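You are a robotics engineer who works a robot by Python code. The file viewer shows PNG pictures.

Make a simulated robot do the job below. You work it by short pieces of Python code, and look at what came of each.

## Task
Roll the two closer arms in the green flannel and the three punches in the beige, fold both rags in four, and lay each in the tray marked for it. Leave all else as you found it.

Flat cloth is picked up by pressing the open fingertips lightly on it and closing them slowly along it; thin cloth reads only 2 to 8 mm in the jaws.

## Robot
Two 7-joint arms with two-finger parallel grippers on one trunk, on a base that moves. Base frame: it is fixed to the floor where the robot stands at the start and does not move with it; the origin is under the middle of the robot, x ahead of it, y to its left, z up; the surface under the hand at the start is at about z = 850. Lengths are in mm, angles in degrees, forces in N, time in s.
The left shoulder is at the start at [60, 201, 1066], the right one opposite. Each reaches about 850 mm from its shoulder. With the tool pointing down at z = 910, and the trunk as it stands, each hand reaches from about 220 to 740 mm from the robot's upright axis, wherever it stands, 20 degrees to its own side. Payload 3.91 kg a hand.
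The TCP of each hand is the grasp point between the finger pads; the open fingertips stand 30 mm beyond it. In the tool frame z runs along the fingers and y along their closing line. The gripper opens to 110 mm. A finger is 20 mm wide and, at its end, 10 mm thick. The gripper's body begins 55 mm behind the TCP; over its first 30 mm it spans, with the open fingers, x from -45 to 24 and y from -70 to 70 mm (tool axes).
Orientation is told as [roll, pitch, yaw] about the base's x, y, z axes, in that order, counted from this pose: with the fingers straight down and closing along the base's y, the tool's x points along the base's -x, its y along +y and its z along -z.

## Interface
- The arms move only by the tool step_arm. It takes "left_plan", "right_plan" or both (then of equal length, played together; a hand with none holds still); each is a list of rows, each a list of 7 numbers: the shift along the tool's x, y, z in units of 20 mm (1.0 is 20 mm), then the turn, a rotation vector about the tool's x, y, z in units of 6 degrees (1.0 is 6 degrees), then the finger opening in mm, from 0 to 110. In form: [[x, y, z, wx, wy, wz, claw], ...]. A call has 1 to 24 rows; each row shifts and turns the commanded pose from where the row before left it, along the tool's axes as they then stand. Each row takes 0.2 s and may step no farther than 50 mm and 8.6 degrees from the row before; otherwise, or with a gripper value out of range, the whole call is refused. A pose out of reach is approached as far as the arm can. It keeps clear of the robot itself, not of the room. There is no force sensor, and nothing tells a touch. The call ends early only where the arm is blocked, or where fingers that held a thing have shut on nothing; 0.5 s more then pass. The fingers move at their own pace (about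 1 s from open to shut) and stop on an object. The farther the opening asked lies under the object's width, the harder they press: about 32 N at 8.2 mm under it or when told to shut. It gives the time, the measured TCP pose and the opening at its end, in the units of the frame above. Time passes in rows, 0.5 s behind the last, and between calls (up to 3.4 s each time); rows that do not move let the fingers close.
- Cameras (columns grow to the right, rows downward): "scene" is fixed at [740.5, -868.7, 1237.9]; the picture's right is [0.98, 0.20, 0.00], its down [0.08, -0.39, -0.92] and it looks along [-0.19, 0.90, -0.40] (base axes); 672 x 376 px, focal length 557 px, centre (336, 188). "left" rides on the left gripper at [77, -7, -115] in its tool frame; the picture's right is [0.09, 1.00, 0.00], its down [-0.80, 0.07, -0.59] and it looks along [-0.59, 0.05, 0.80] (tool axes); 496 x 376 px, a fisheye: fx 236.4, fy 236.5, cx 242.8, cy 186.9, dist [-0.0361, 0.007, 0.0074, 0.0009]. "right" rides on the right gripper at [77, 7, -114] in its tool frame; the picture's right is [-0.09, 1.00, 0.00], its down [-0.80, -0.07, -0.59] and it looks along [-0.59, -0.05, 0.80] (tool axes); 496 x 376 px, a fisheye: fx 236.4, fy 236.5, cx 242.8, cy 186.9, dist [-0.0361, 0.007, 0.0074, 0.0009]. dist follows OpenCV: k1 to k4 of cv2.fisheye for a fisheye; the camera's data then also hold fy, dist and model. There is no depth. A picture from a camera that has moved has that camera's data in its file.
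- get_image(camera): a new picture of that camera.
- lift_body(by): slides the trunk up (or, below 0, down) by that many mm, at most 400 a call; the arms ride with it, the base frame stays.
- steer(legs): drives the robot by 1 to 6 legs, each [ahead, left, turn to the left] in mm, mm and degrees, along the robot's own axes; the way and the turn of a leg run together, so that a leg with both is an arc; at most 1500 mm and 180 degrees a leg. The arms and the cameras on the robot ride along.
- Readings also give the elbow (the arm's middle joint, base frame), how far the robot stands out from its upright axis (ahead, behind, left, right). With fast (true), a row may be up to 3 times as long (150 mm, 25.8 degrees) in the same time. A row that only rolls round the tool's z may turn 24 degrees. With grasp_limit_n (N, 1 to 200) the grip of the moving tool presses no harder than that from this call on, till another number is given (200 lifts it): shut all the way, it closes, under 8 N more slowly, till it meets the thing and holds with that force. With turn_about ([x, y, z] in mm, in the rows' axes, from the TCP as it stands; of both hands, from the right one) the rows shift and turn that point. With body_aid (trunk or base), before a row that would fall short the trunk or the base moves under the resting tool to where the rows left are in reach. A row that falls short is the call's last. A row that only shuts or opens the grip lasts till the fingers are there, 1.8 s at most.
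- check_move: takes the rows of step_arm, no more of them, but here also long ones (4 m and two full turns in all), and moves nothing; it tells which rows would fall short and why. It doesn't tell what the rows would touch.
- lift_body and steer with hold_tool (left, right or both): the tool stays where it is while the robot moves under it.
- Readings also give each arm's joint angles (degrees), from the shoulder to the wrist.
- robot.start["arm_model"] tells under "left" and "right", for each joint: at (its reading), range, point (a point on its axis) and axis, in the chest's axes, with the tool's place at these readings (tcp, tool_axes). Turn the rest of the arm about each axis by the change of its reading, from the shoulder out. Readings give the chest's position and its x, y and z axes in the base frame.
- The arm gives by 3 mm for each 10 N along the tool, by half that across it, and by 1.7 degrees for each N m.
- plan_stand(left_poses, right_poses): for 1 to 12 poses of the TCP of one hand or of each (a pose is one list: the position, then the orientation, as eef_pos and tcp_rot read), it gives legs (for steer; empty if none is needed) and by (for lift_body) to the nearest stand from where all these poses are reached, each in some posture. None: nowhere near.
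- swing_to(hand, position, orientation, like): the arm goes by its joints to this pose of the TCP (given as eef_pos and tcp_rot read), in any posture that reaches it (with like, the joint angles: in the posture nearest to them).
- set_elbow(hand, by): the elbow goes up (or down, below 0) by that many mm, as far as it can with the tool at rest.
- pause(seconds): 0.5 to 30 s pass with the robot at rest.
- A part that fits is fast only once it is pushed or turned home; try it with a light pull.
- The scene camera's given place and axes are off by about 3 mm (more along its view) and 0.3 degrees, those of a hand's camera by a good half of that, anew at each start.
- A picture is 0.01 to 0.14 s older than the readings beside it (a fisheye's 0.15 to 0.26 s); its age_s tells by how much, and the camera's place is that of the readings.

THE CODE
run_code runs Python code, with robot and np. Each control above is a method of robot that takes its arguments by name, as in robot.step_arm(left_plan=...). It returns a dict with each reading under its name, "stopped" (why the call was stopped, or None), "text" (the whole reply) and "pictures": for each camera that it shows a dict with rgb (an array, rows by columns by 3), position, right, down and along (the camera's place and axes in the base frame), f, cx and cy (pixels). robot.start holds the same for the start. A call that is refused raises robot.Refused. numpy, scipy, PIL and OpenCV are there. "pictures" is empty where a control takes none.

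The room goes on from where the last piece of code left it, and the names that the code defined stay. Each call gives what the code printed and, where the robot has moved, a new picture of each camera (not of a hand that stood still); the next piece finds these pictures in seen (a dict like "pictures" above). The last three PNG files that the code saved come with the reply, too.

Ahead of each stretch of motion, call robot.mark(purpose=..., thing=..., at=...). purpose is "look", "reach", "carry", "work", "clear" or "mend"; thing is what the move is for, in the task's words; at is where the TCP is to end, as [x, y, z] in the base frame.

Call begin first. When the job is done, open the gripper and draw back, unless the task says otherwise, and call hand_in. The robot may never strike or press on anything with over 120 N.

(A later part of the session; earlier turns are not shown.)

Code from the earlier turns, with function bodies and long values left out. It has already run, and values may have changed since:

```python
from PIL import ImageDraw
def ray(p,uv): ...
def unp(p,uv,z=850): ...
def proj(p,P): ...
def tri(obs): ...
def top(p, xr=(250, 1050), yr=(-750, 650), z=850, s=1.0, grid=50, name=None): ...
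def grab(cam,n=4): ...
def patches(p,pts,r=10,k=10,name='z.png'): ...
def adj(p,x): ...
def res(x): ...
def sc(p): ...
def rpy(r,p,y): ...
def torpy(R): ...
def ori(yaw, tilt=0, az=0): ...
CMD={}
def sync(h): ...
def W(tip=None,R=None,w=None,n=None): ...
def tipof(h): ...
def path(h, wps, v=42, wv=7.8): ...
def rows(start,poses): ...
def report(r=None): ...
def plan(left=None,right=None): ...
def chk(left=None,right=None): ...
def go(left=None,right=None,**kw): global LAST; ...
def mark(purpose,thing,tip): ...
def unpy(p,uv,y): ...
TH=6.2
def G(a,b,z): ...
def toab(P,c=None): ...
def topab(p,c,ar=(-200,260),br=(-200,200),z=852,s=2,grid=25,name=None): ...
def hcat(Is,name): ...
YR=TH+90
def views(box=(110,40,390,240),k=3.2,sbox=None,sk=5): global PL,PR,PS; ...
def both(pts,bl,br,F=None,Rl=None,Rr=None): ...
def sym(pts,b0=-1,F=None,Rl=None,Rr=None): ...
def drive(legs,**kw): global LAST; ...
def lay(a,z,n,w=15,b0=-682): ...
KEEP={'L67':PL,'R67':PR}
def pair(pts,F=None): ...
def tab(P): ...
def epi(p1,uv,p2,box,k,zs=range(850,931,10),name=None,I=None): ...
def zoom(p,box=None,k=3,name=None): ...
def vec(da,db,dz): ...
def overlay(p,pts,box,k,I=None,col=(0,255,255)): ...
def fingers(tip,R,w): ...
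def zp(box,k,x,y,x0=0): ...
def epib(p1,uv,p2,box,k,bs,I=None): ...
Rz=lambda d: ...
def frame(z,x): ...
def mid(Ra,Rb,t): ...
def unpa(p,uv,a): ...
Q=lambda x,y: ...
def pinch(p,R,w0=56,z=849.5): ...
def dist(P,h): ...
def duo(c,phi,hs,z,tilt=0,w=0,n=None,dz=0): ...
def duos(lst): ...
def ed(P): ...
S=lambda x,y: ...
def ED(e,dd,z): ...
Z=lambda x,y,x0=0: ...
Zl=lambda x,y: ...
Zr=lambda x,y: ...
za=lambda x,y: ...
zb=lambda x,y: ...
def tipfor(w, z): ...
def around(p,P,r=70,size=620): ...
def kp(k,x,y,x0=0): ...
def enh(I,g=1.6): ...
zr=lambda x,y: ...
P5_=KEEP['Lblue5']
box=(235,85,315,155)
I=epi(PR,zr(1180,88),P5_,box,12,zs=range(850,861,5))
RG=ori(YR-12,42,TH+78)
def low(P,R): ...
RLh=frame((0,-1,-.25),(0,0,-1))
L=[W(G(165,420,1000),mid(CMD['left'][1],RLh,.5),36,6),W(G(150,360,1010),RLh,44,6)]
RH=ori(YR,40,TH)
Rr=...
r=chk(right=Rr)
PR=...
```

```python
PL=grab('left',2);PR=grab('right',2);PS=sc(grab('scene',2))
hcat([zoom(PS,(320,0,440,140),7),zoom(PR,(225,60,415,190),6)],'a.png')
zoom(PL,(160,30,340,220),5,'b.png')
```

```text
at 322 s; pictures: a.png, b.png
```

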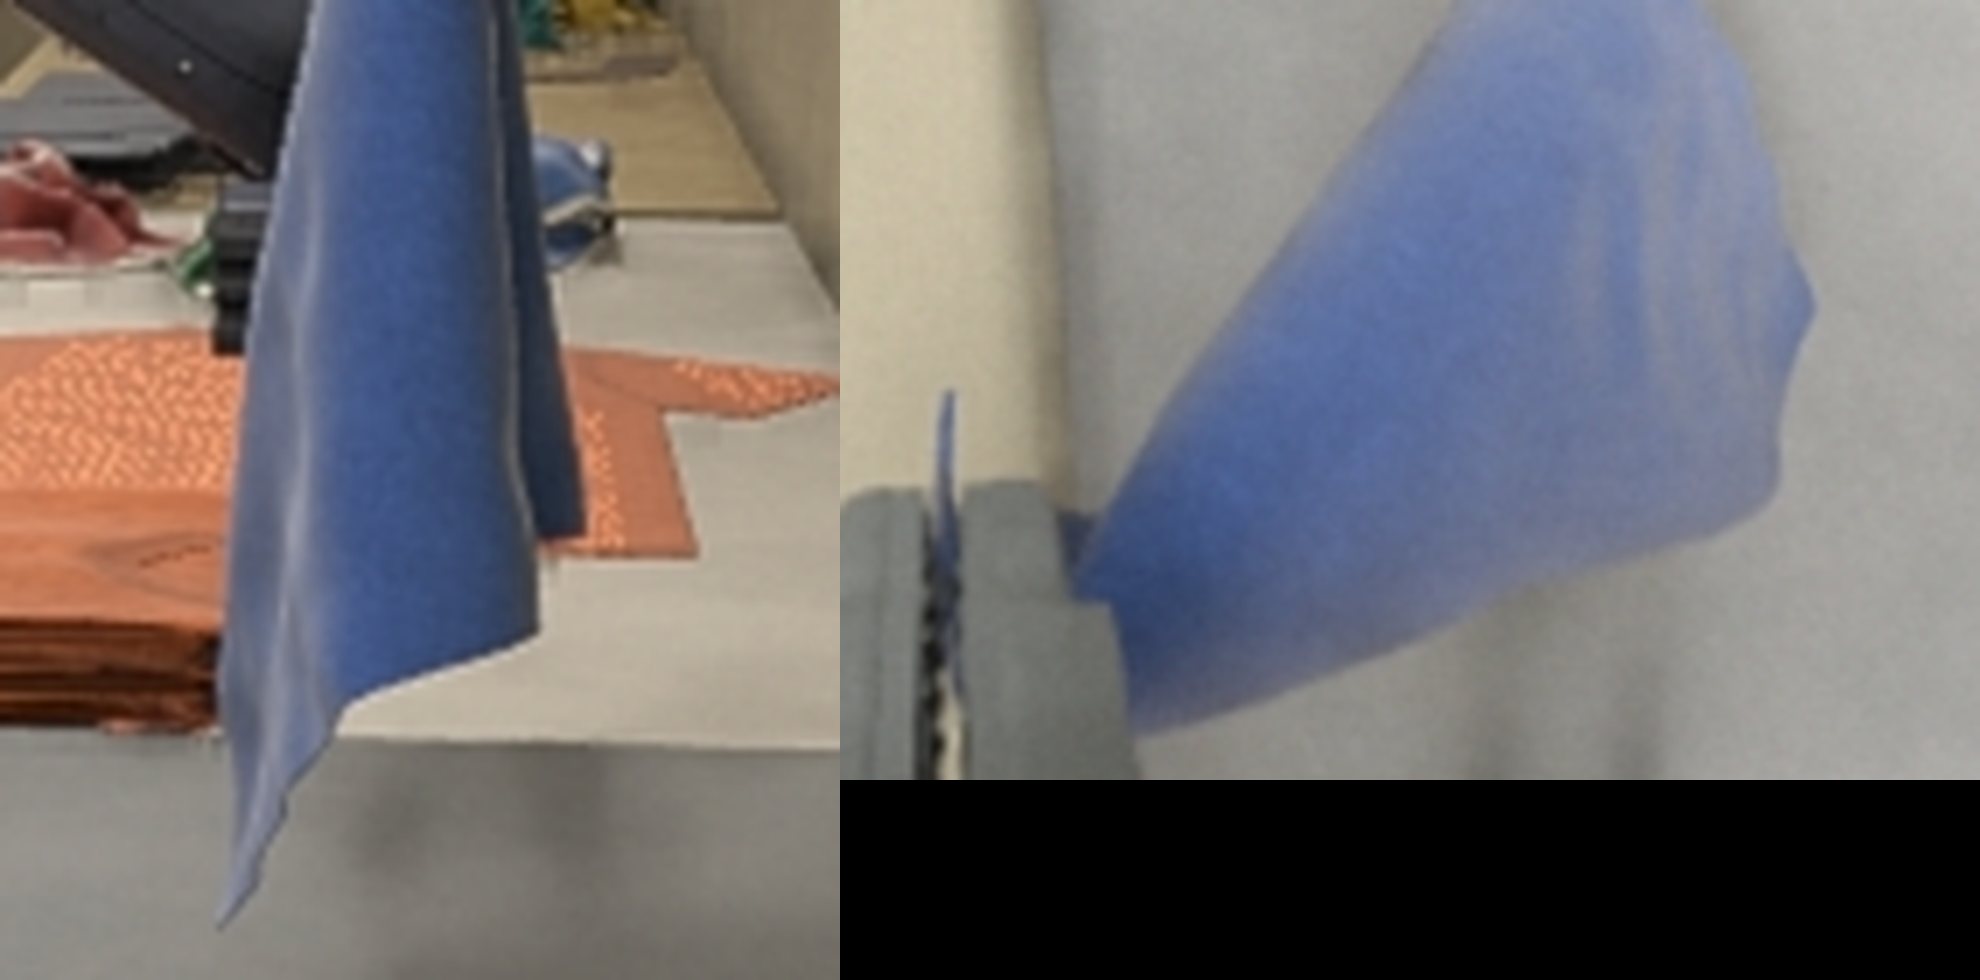

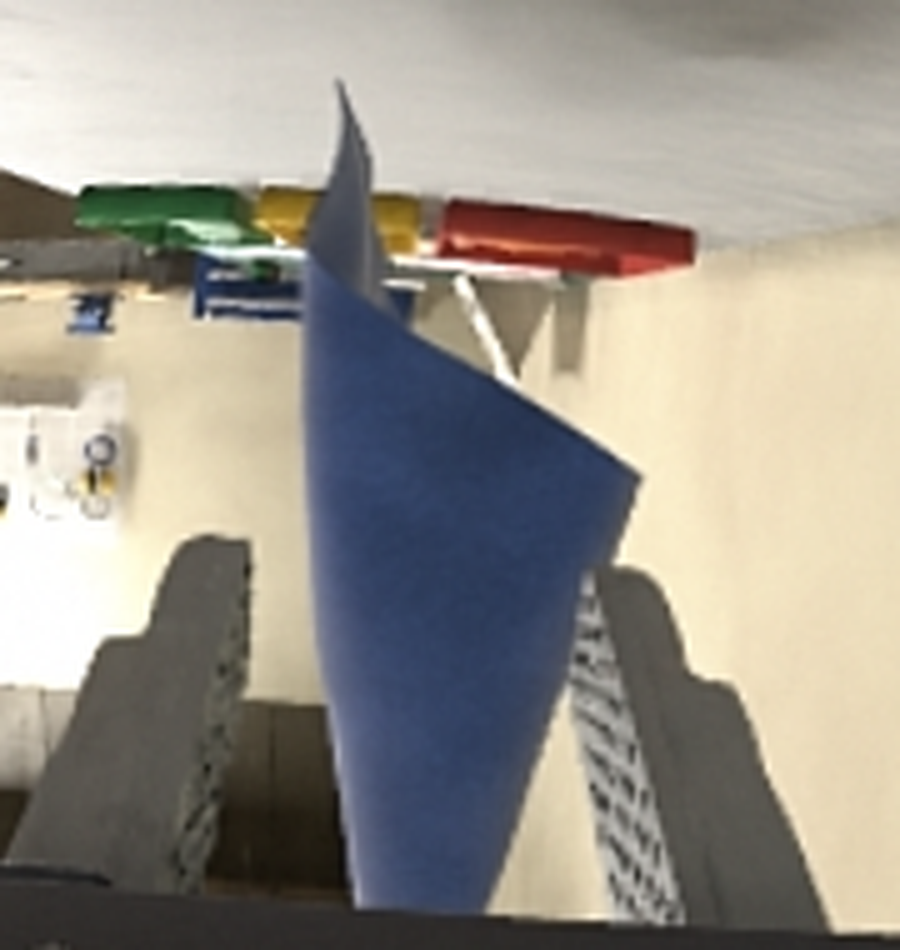

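```python
Is=[];Js=[]
for i in range(6):
    LAST=robot.pause(seconds=0.7)
    Is.append(zoom(grab('scene',1),(320,0,440,150),2.6)); Js.append(zoom(grab('left',1),(170,30,320,220),2.08).rotate(180))
hcat(Is,'a.png');hcat(Js,'b.png')
```

```text
at 328 s; pictures: scene, a.png, b.png
```

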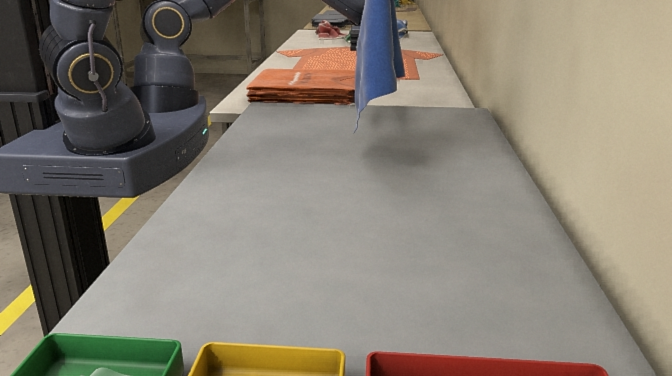

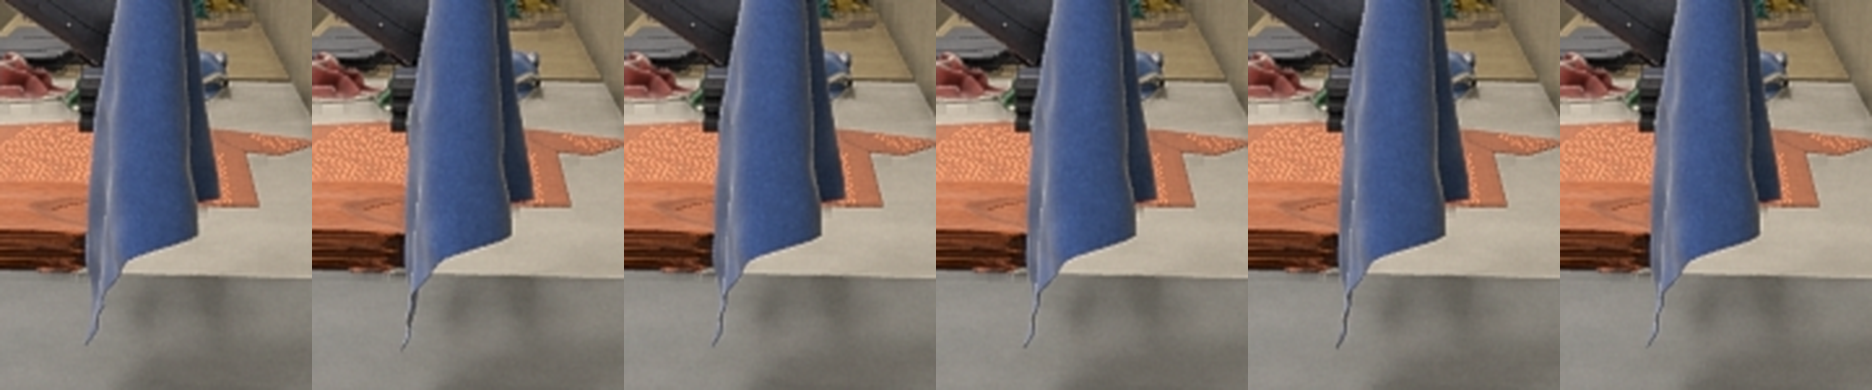

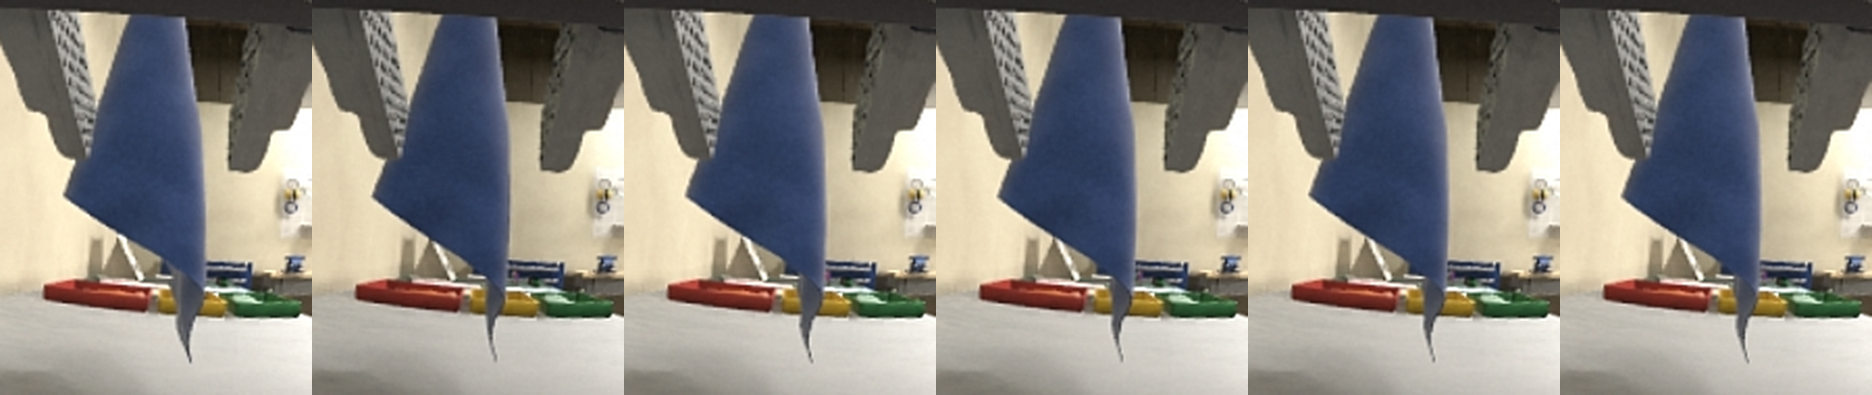

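```python
PL=grab('left',3);PR=grab('right',3);PS=sc(grab('scene',3))
hcat([zoom(PS,(340,30,420,140),9),zoom(PL,(205,35,305,165),7.6)],'a.png'); zoom(PR,None,2,'b.png')
```

```text
at 328 s; pictures: a.png, b.png
```

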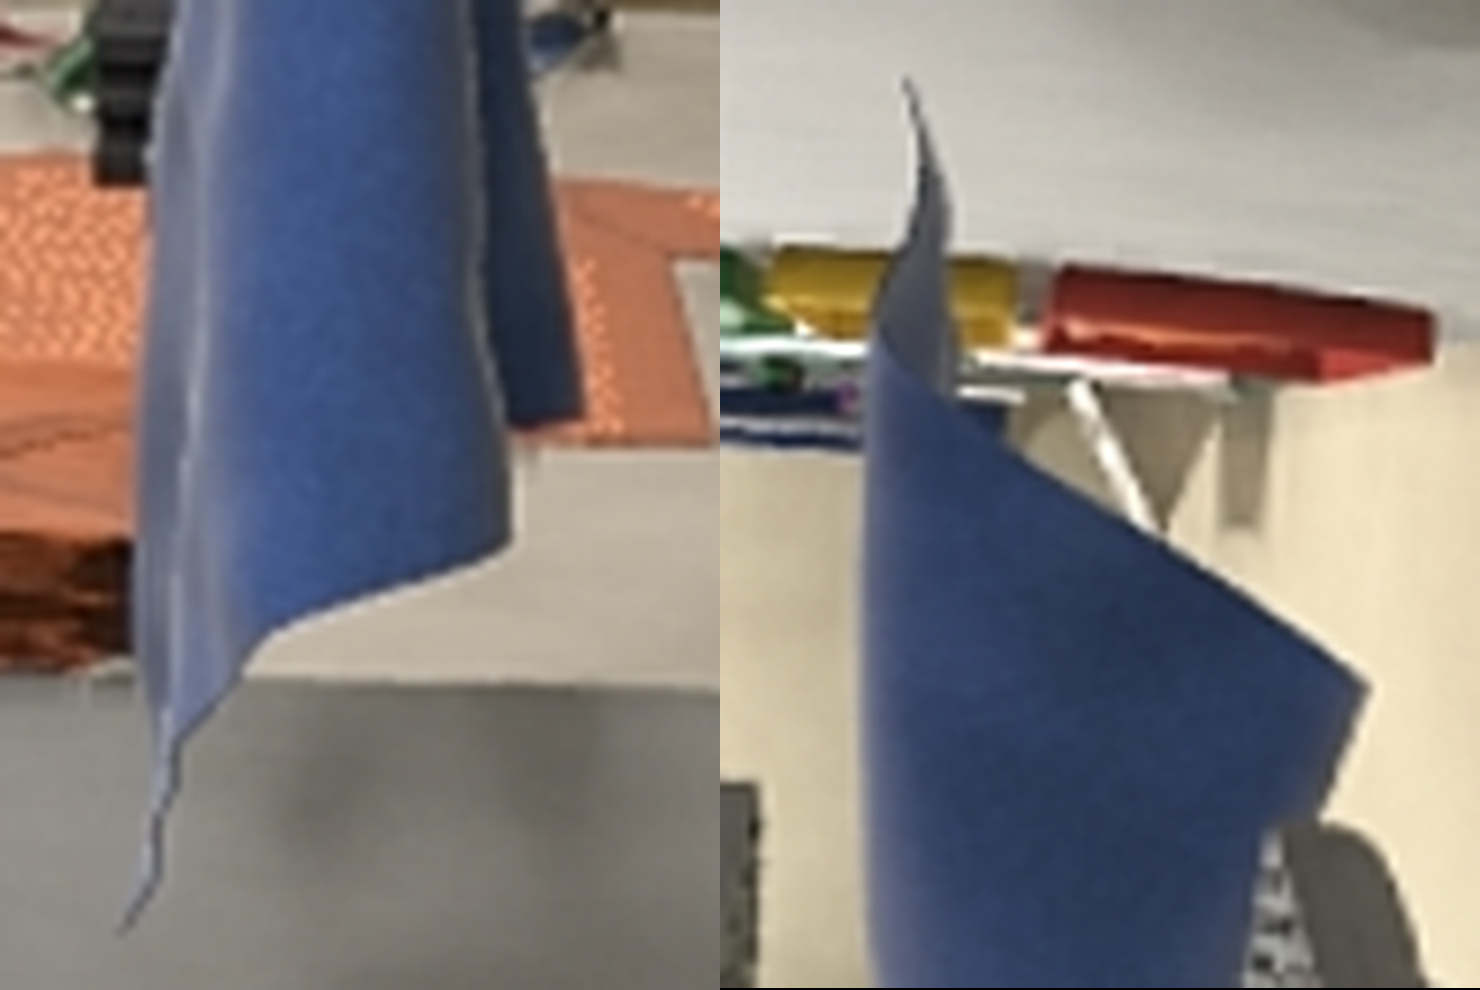

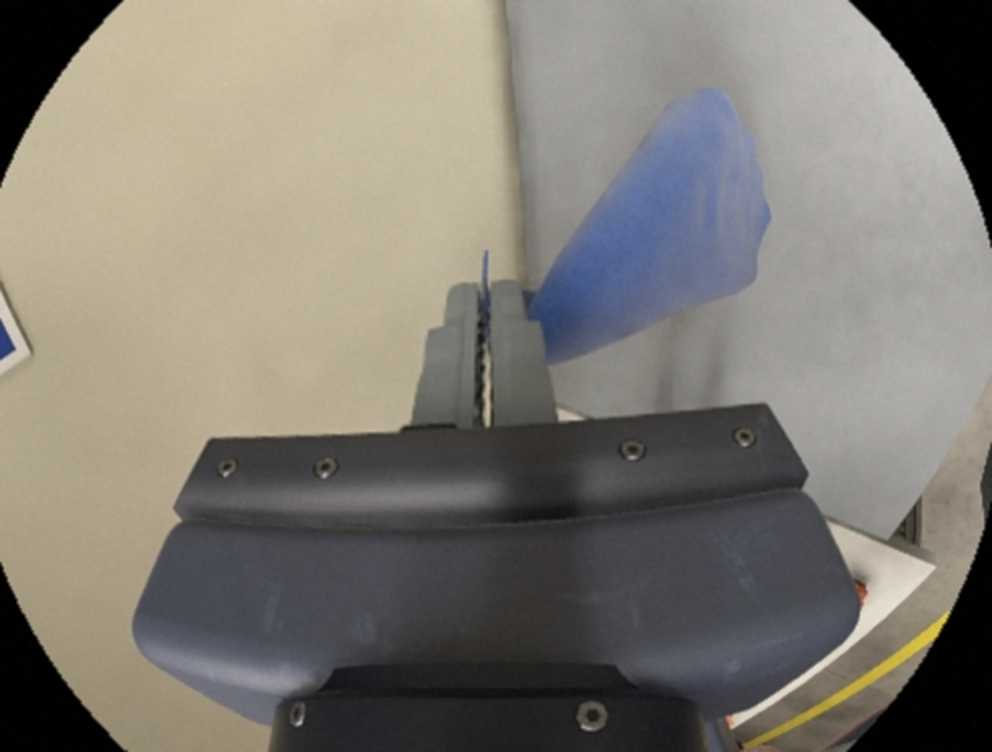

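```python
S=lambda x,y:zp((340,30),9,x,y); Q=lambda x,y:zp((205,35),7.6,x,y,720)
Xc,e=tri([(PS,S(585,414)),(PL,Q(1370,686))]); print('corner',tab(Xc),e,np.linalg.norm(Xc-tipof('right')))
Xb,e=tri([(PS,S(120,936)),(PL,Q(906,76)),(PR,(385.5,108))]); print('bottom',tab(Xb),e,np.linalg.norm(Xb-tipof('right')))
X,e=tri([(PS,S(585,414)),(PL,Q(1370,686)),(PR,(262,145))]); print(tab(X),e)
print('proj corner in R',proj(PR,Xc))
X,e=tri([(PL,Q(880,340)),(PR,(378,141))]); print('left bend',tab(X),e)
X,e=tri([(PS,S(270,632)),(PR,(358,44))]); print('right bend',tab(X),e)
for x,y in[(1250,596),(1130,515),(1010,445)]:
    print([tuple(tab(unp(PL,Q(x,y),z))) for z in (980,)])
```

```text
corner [ 222.   183.5 1005.5] [array([ 0.1, -0.1]), array([-0. , -0.2])] 264.3169111429298
bottom [123.5 155.4 890.4] [array([ 0.6, -0.3]), array([-0.2, -0.3]), array([ 0.4, -0.1])] 370.95657219305514
[ 246.2  201.2 1026.7] [array([ 12.6, -12.3]), array([17.2, 18.3]), array([38.9, -9.6])]
proj corner in R [319.04102194 125.27085096]
left bend [124.1 204.9 950.1] [array([-1.6, -0.2]), array([-1. , -0.4])]
right bend [161.6  37.  992.2] [array([ 1.9, -0.4]), array([2.2, 0.1])]
[(np.float64(168.0), np.float64(364.0), np.float64(980.0))]
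[(np.float64(180.0), np.float64(109.9), np.float64(980.0))]
[(np.float64(122.5), np.float64(1491.0), np.float64(980.0))]
at 328 s; pictures: none, as the robot has not moved
```

```python
R0=CMD['right'][1]
Rr=[W(G(177,108,1256),Rz(8)@R0,0,2),W(G(196,94,1262),Rz(88)@R0,0,10),W(G(200,90,1263),Rz(97)@R0,0,2),W(G(200,90,1263),Rz(100)@R0,0,2)]
RLh=frame((0,-1,-.36),(0,0,-1))
L=[W(G(122,240,1052),RLh,44,14)]
r=chk(right=Rr,left=L)
if 'every row' in r['text']:
    mark('reach','blue rag: second corner',G(122,240,1052))
    go(right=Rr,left=L)
    LAST=robot.pause(seconds=2.5)
    Is=[]
    for i in range(3):
        LAST=robot.pause(seconds=0.5); Is.append(zoom(grab('scene',1),(310,0,440,150),4))
    hcat(Is,'a.png'); zoom(grab('left',1),None,2).rotate(180).save('b.png')
```

```text
16 rows: right hand would fall short: row 14 (row 14: joint 6 at its end (1 is at the shoulder); short by 4.0 mm and 4.0 degrees; the last pose is in reach with the trunk moved by 50.0 mm; with body_aid the robot looks for a place from which the rows are in reach)
at 328 s; pictures: scene
```

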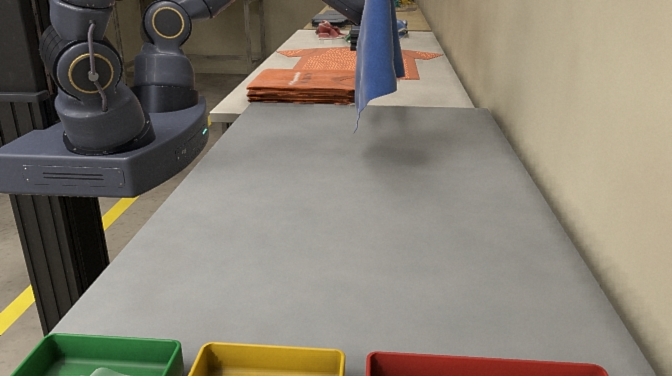

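```python
Rr=[W(G(176,113,1254),Rz(8)@R0,0,2),W(G(184,150,1240),Rz(86)@R0,0,10),W(G(185,155,1238),Rz(95)@R0,0,2),W(G(185,155,1238),Rz(98)@R0,0,2)]
L=[W(G(108,310,1030),RLh,44,14)]
r=chk(right=Rr,left=L)
if 'every row' in r['text']:
    mark('reach','blue rag: second corner',G(108,310,1030))
    go(right=Rr,left=L)
    LAST=robot.pause(seconds=2.5)
    Is=[]
    for i in range(3):
        LAST=robot.pause(seconds=0.5); Is.append(zoom(grab('scene',1),(310,0,440,150),4))
    hcat(Is,'a.png'); zoom(grab('left',1),None,2).rotate(180).save('b.png')
```

```text
16 rows: every row is in reach
t 331.4 stopped None base [42.2, 172.0, 7.4] chest [44.0, 172.5, 1065.4]
left tip [ 530.   361.3 1050.7] err [ 2.4  0.5 20.7] rot [0.4, -70.6, -84.0] w 44.1 q [22.4, 38.0, 10.8, 86.9, 43.5, 76.0, -122.8]
right tip [ 603.3  204.9 1241.2] err [-17.6 -10.1   3.2] rot [-39.8, 0.0, -165.8] w 2.6 q [-11.0, 50.8, 20.7, 19.2, 3.9, 107.8, -160.9]
at 336 s; pictures: scene, right, left, a.png, b.png
```

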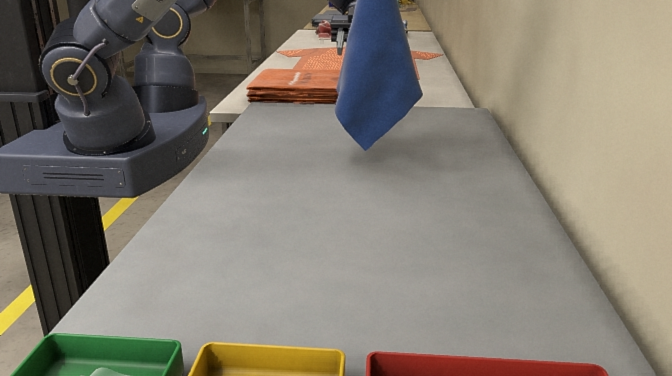

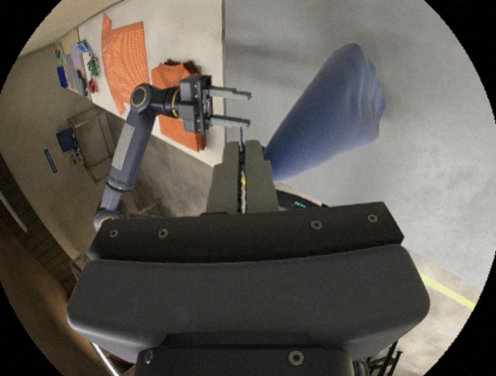

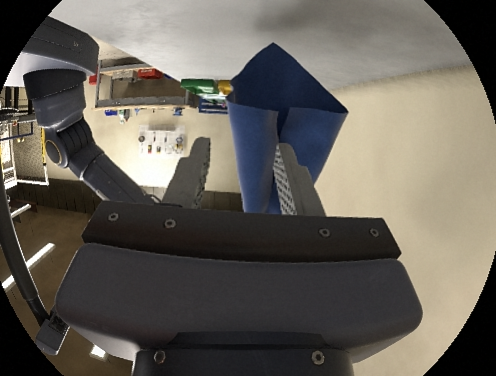

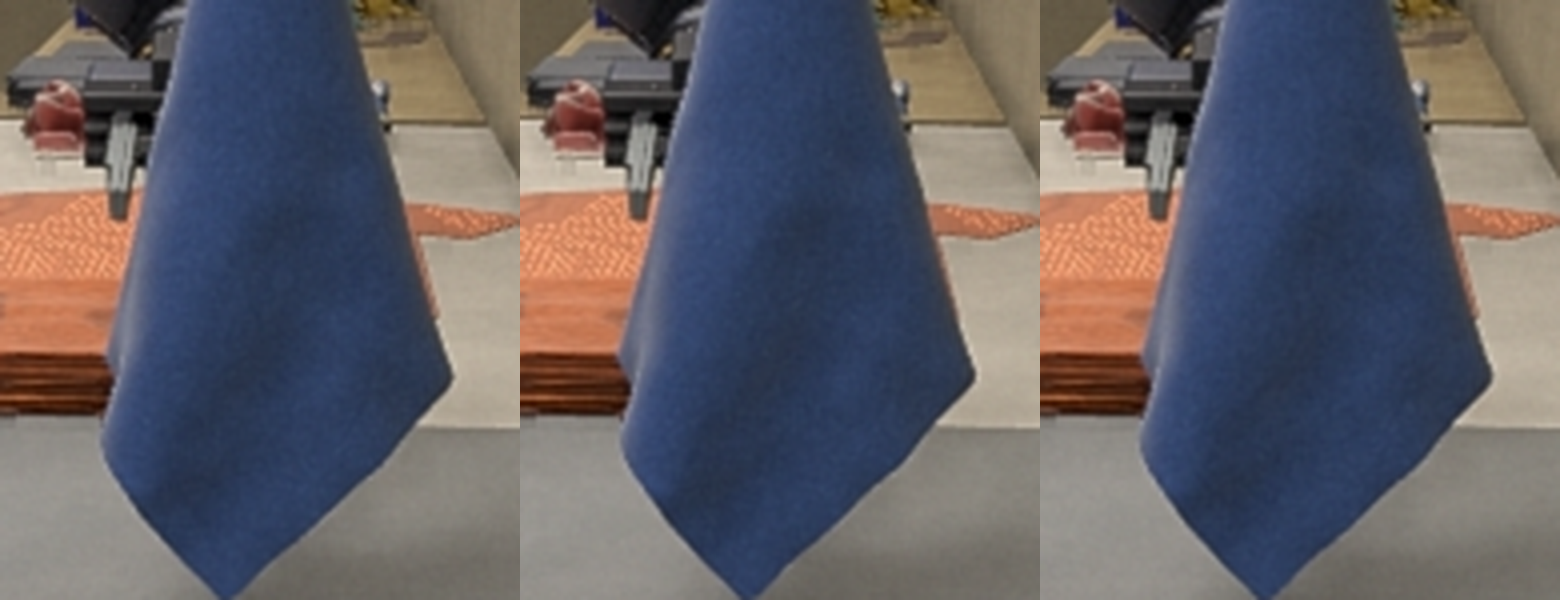

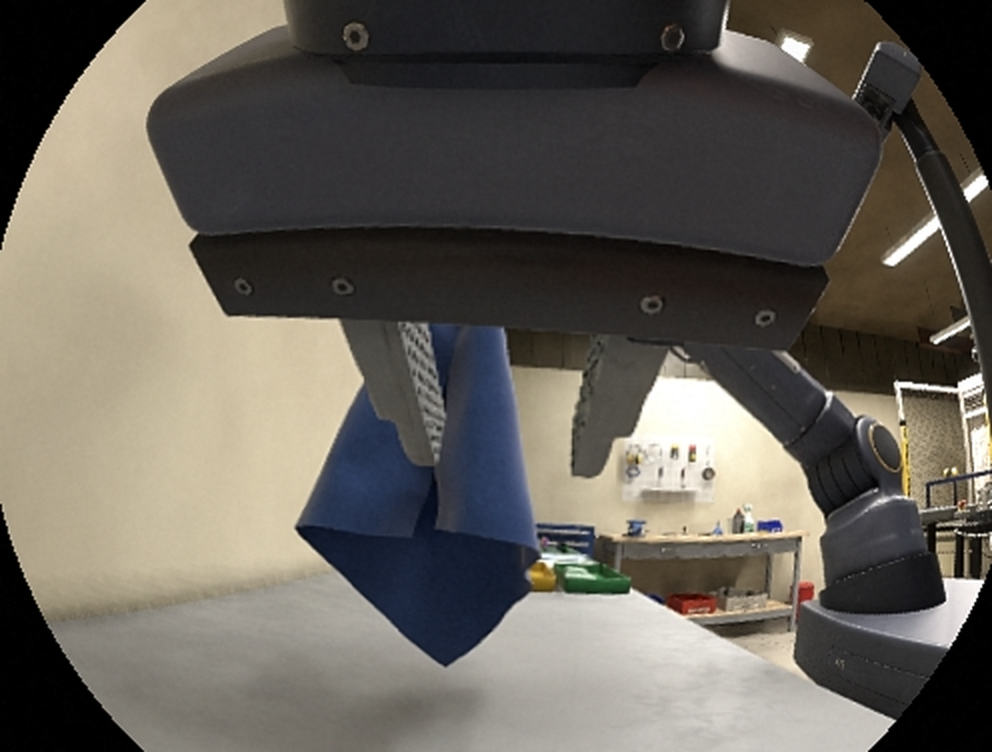

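```python
Rhang=R0.copy(); R0=np.diag([-1.,1,-1])
report(); 
used=set()
for f in [ray,unp,proj,tri,tab,toab,G,vec,frame,ori,Rz,mid,W,go,chk,sync,tipof,drive,mark,grab,sc,views,zoom,plan,path,report,rpy,rows,adj,duo,duos,topab]:
    used|={n for n in f.__code__.co_names if n in globals() and not callable(globals()[n])}
print(used)
```

```text
t 335.5 stopped None base [42.2, 172.0, 7.4] chest [43.9, 172.4, 1065.4]
left tip [ 527.9  360.8 1030.2] err [0.3 0.  0.2] rot [0.4, -70.6, -84.0] w 44.1 q [22.4, 38.0, 10.8, 86.8, 43.4, 76.0, -122.8]
right tip [ 620.3  215.2 1237.4] err [-0.6  0.3 -0.6] rot [-39.8, 0.0, -165.9] w 2.6 q [-11.0, 50.8, 20.7, 19.3, 3.9, 107.7, -160.9]
{'YL', 'np', 'CMD', 'GC', 'ub', 'TH', 'Image', 'LAST', 'ImageDraw', 'robot', 'YR', 'PL', 'cv2', 'R0', 'PS', 'ua', 'SC', 'PR'}
at 336 s; pictures: none, as the robot has not moved
```

```python
PL=grab('left',4);PR=grab('right',4);PS=sc(grab('scene',4))
KEEP['hb1']=PL
box=(215,35,360,215)
I=zoom(PL,box,5.5); hcat([I,zoom(PR,(255,30,400,200),5.8)],'a.png')
def onsphere(p,uv,C,r):
    dd=ray(p,uv); o=p['position']-C; bq=o@dd; disc=bq*bq-(o@o-r*r)
    return [tab(p['position']+t*dd) for t in(-bq-np.sqrt(max(disc,0)),-bq+np.sqrt(max(disc,0)))],disc
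for uv in[(277,110.5),(288,108)]: print(onsphere(PL,uv,tipof('right'),264))
X,e=tri([(PL,(273,42.5)),(PS,(366.5,151))]); print('bottom',tab(X),e)
X,e=tri([(PL,(347,112)),(PS,(423,94))]); print('far bend',tab(X),e)
X,e=tri([(PL,(227,97)),(PS,(337,90))]); print('near bend',tab(X),e)
print(proj(PL,G(106,191,988)))
```

```text
([array([139.6, 251.1, 996.3]), array([171.8,  69.2, 988.7])], np.float64(8547.875909437804))
([array([151.2, 245.5, 992.3]), array([186.7,  86.7, 983. ])], np.float64(6644.771618609811))
bottom [152.7  94.6 874.5] [array([0.4, 0.1]), array([-0.3,  0. ])]
far bend [259.7 155.1 977.3] [array([-0.5, -1.1]), array([ 0.5, -0.8])]
near bend [ 89.1 153.2 979.8] [array([ 0.3, -0.1]), array([-0.2, -0.1])]
[240.19265456 102.10259991]
at 336 s; pictures: a.png
```

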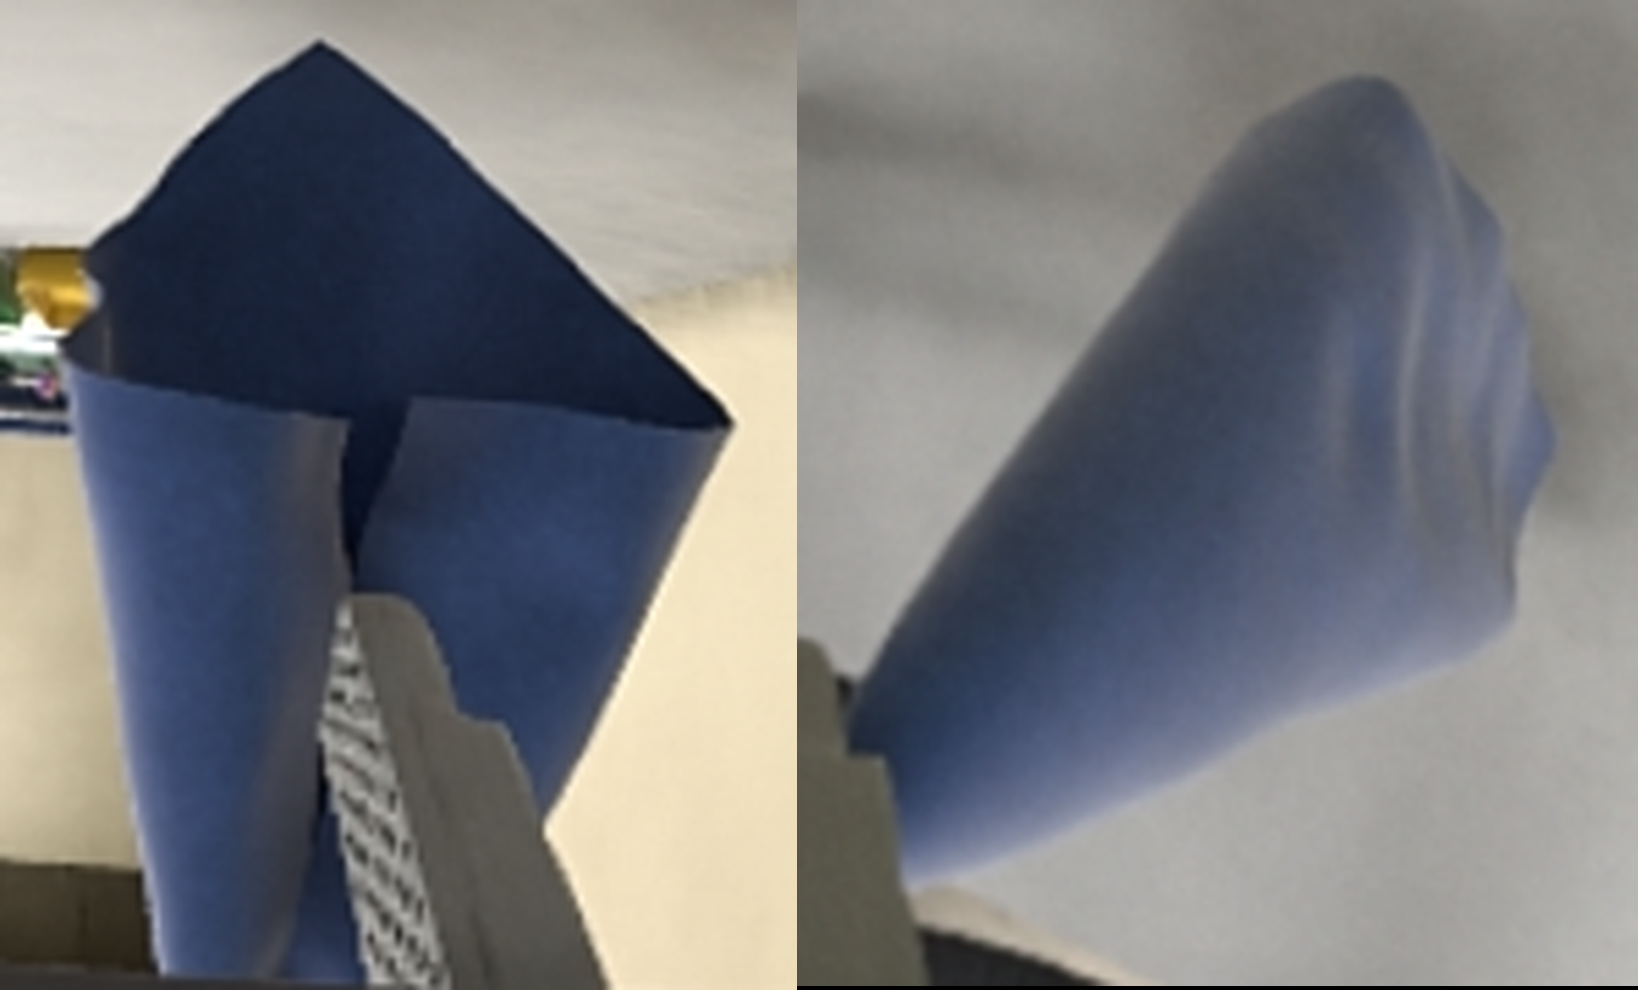

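```python
def ok(left=None,right=None):
    Ps,Rw,N=plan(left,right)
    if N>24:
        idx=np.unique(np.linspace(0,N-1,24).round().astype(int)); Rw={h:rows(CMD[h],[Ps[h][i] for i in idx]) for h in Ps}
    t=robot.check_move(**{h+'_plan':Rw[h] for h in Rw})['text']
    return 'ok' if 'every row' in t else t[:110]
for tp in[(40,155),(40,60),(0,100),(80,200)]:
    print(tp,[(th,ok(right=[W(G(*tp,1238),Rz(th)@Rhang,0,10)])[-60:]) for th in(110,120,135)])
def RLaz(az,dn=15): return frame((np.cos(np.radians(az)),np.sin(np.radians(az)),-np.tan(np.radians(dn))),(0,0,-1))
for tp in[(10,185),(10,90),(-30,130),(50,230)]:
    print(tp,[(az,ok(left=[W(G(*tp,1000),RLaz(az),50,12)])[-60:]) for az in(-125,-140,-155)])
```

```text
(40, 155) [(110, 'ok'), (120, 'ok'), (135, 'ok')]
(40, 60) [(110, 'ok'), (120, 'ok'), (135, '7: joint 6, 7 at its end (1 is at the shoulder); short by 9.')]
(0, 100) [(110, 'ok'), (120, 'ok'), (135, 'ok')]
(80, 200) [(110, 'ok'), (120, 'ok'), (135, 'joint 6, 7 at its end (1 is at the shoulder); short by 11.0 ')]
(10, 185) [(-125, 'ok'), (-140, 'ok'), (-155, 'ok')]
(10, 90) [(-125, 'ok'), (-140, 'ok'), (-155, 'ok')]
(-30, 130) [(-125, 'ok'), (-140, 'ok'), (-155, 'ok')]
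(50, 230) [(-125, 'ok'), (-140, 'ok'), (-155, 'int 6 at its end (1 is at the shoulder); short by 3.0 mm and')]
at 336 s; pictures: scene
```

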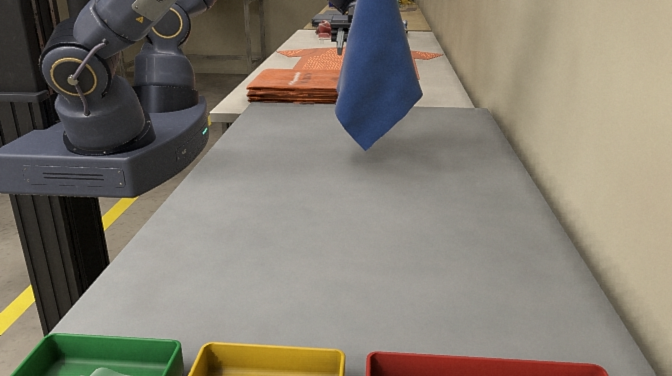

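```python
Rr=[W(G(177,155,1238),Rz(100)@Rhang,0,2),W(G(42,150,1238),Rz(130)@Rhang,0,8),W(G(32,150,1238),Rz(133)@Rhang,0,3)]
L=[W(G(55,285,1022),RLaz(-118),50,13)]
r=chk(right=Rr,left=L)
if 'every row' in r['text']:
    mark('reach','blue rag: second corner',G(55,285,1022))
    go(right=Rr,left=L)
    LAST=robot.pause(seconds=3)
    PL=grab('left',2);PR=grab('right',2);PS=sc(grab('scene',2))
    hcat([zoom(PS,(240,0,380,160),5.5),zoom(PL,(150,20,370,220),4.4).rotate(180)],'a.png')
```

```text
13 rows: every row is in reach
t 339.1 stopped None base [42.2, 172.0, 7.4] chest [43.8, 172.2, 1065.3]
left tip [ 477.5  329.5 1022.5] err [-0.1 -0.7  0.5] rot [-0.6, -75.1, -111.2] w 50.0 q [17.0, 48.4, 12.4, 76.5, 32.3, 96.9, -126.0]
right tip [ 468.9  193.1 1237.5] err [-0.4 -0.3 -0.5] rot [-39.7, -0.2, -130.7] w 2.6 q [3.1, 40.8, 55.2, 51.1, -7.1, 112.8, -172.2]
at 342 s; pictures: scene, right, left, a.png
```

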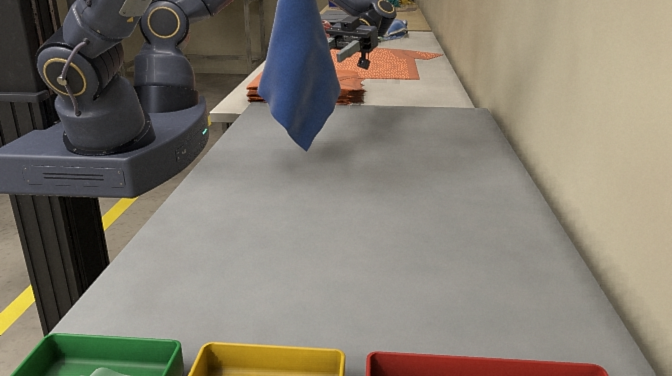

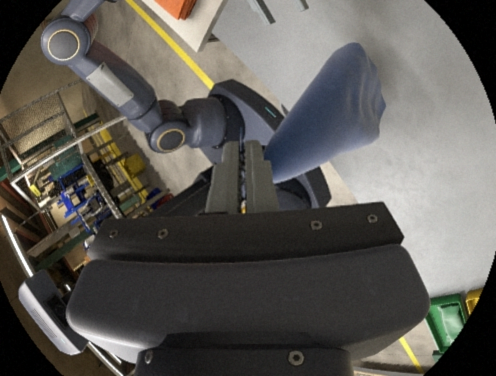

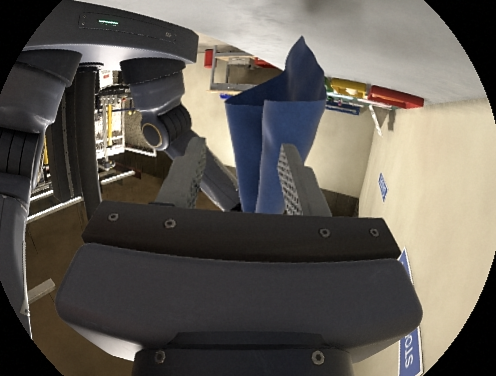

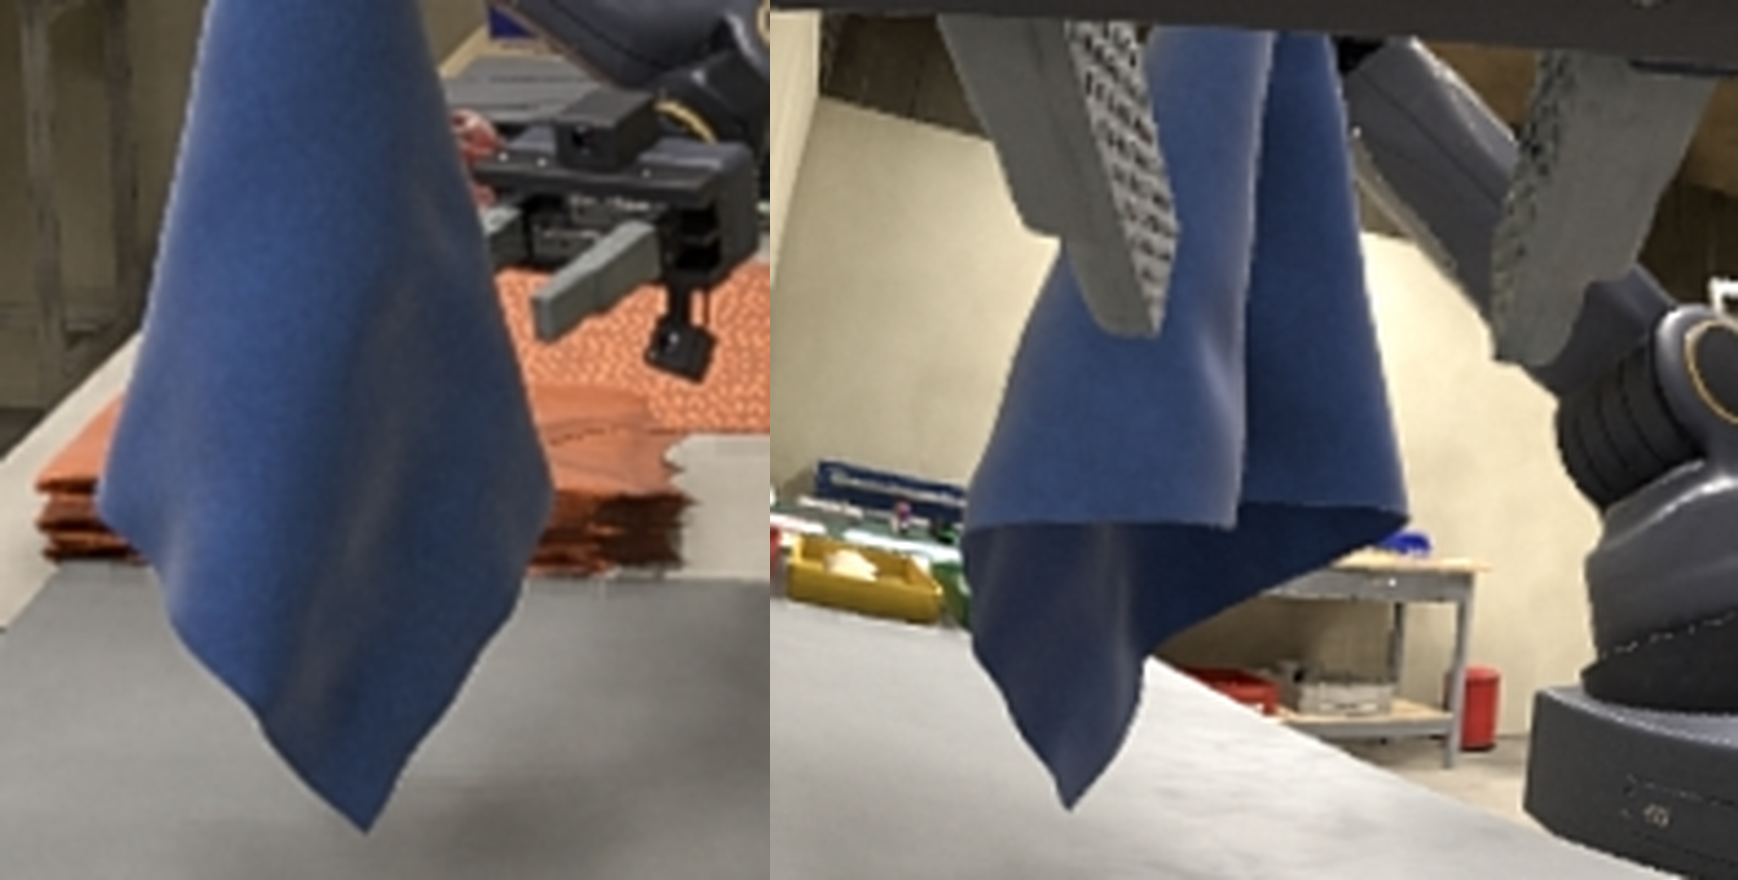

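```python
PL=grab('left',4);PS=sc(grab('scene',4)); KEEP['hb2']=PL
def moved(p,Rm,c0,c1):
    q=dict(p); q['position']=c1+Rm@(p['position']-c0)
    for k in('right','down','along'): q[k]=Rm@p[k]
    return q
H1=moved(KEEP['hb1'],Rz(35),G(185,155,1238),G(32,150,1238))
Z1=lambda x,y:zp((215,35,360,215),5.5,x,y)
box=(210,25,340,215);k=5.2
I=zoom(PL,box,k); dr=ImageDraw.Draw(I)
def epid(p1,uv,ts,col):
    dd=ray(p1,uv)
    for t in ts:
        P=p1['position']+t*dd; uu,vv=proj(PL,P); x=(uu-box[0]+.5)*k; y=(vv-box[1]+.5)*k; dr.ellipse([x-2,y-2,x+2,y+2],fill=col); dr.text((x-8,y+(6 if col[0] else -16)),str(t),fill=col)
epid(H1,Z1(410,398),range(220,400,20),(0,255,255)); epid(H1,Z1(348,420),range(220,400,20),(255,255,0))
hcat([I,zoom(KEEP['hb1'],(215,35,360,215),5.5)],'a.png')
for nm,q in[('far',(410,398)),('near',(348,420))]:
    print(nm,[(t,*tab(H1['position']+t*ray(H1,Z1(*q)))) for t in range(240,380,20)])
X,e=tri([(H1,Z1(320,40)),(PL,(302.5,35.5))]); print('bottom',tab(X),e)
```

```text
far [(240, np.float64(-41.1), np.float64(200.2), np.float64(990.7)), (260, np.float64(-26.3), np.float64(186.8), np.float64(989.4)), (280, np.float64(-11.5), np.float64(173.4), np.float64(988.2)), (300, np.float64(3.3), np.float64(160.0), np.float64(986.9)), (320, np.float64(18.1), np.float64(146.6), np.float64(985.7)), (340, np.float64(32.9), np.float64(133.2), np.float64(984.5)), (360, np.float64(47.7), np.float64(119.8), np.float64(983.2))]
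near [(240, np.float64(-48.4), np.float64(192.1), np.float64(996.0)), (260, np.float64(-34.2), np.float64(178.0), np.float64(995.2)), (280, np.float64(-20.0), np.float64(164.0), np.float64(994.5)), (300, np.float64(-5.8), np.float64(149.9), np.float64(993.7)), (320, np.float64(8.4), np.float64(135.8), np.float64(992.9)), (340, np.float64(22.6), np.float64(121.8), np.float64(992.1)), (360, np.float64(36.8), np.float64(107.7), np.float64(991.3))]
bottom [ 38.   82.7 874.4] [array([-0.1,  0.2]), array([-0. , -0.2])]
at 342 s; pictures: a.png
```

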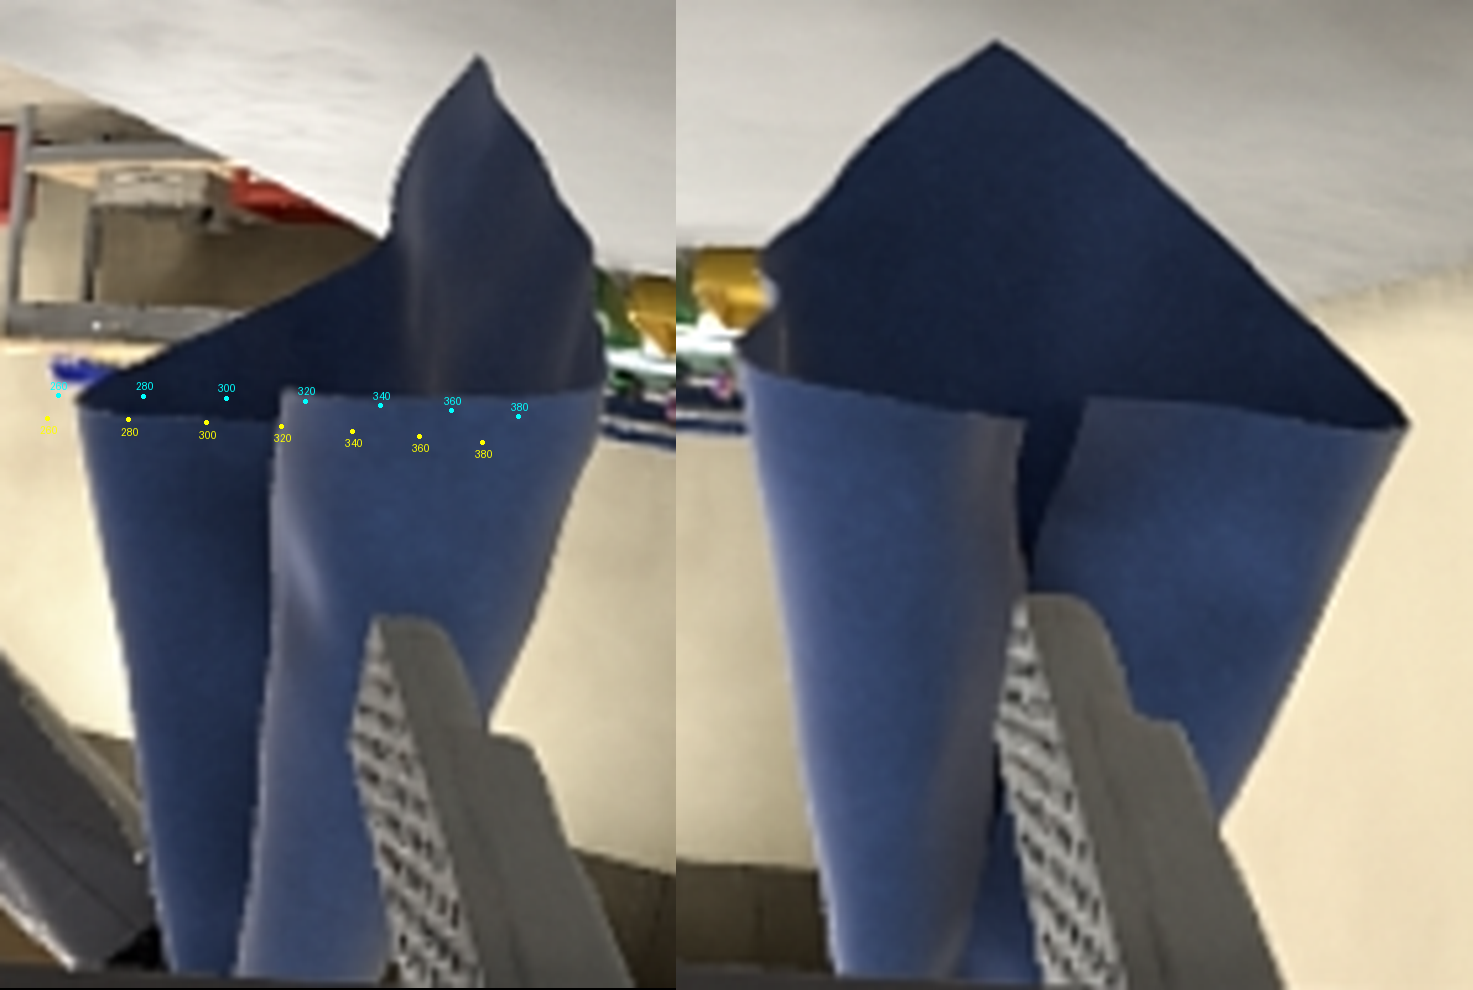

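```python
azg=-100; fg=np.array([np.cos(np.radians(azg)),np.sin(np.radians(azg))]); ng=np.array([-fg[1],fg[0]])
RLg=RLaz(azg,10)
def NF(n,f,z=1004): return G(*(n*ng+f*fg),z)
print(ng,fg,tab(NF(-48,-150)))
L=[W(NF(-56,-215,1012),RLg,60,4),W(NF(-58,-158),RLg,60,3),W(NF(-48,-148),RLg,84,4)]
r=chk(left=L)
if 'every row' in r['text']:
    go(left=L)
    PL=grab('left',2); zoom(PL,(130,10,370,220),5).rotate(180).save('a.png')
```

```text
[ 0.98480775 -0.17364818] [-0.17364818 -0.98480775] [ -21.2  156.1 1004. ]
11 rows: every row is in reach
t 344.7 stopped None base [42.2, 172.0, 7.4] chest [43.6, 171.9, 1065.0]
left tip [ 414.9  191.2 1004.9] err [-0.7 -0.5  0.9] rot [-1.5, -80.0, -92.3] w 84.0 q [15.8, 41.3, 19.0, 113.7, 55.9, 60.1, -141.7]
right tip [ 468.5  192.9 1236.9] err [-0.8 -0.5 -1.1] rot [-39.7, -0.2, -130.7] w 2.6 q [3.2, 40.8, 55.2, 51.2, -7.1, 112.8, -172.2]
at 345 s; pictures: scene, left, a.png
```

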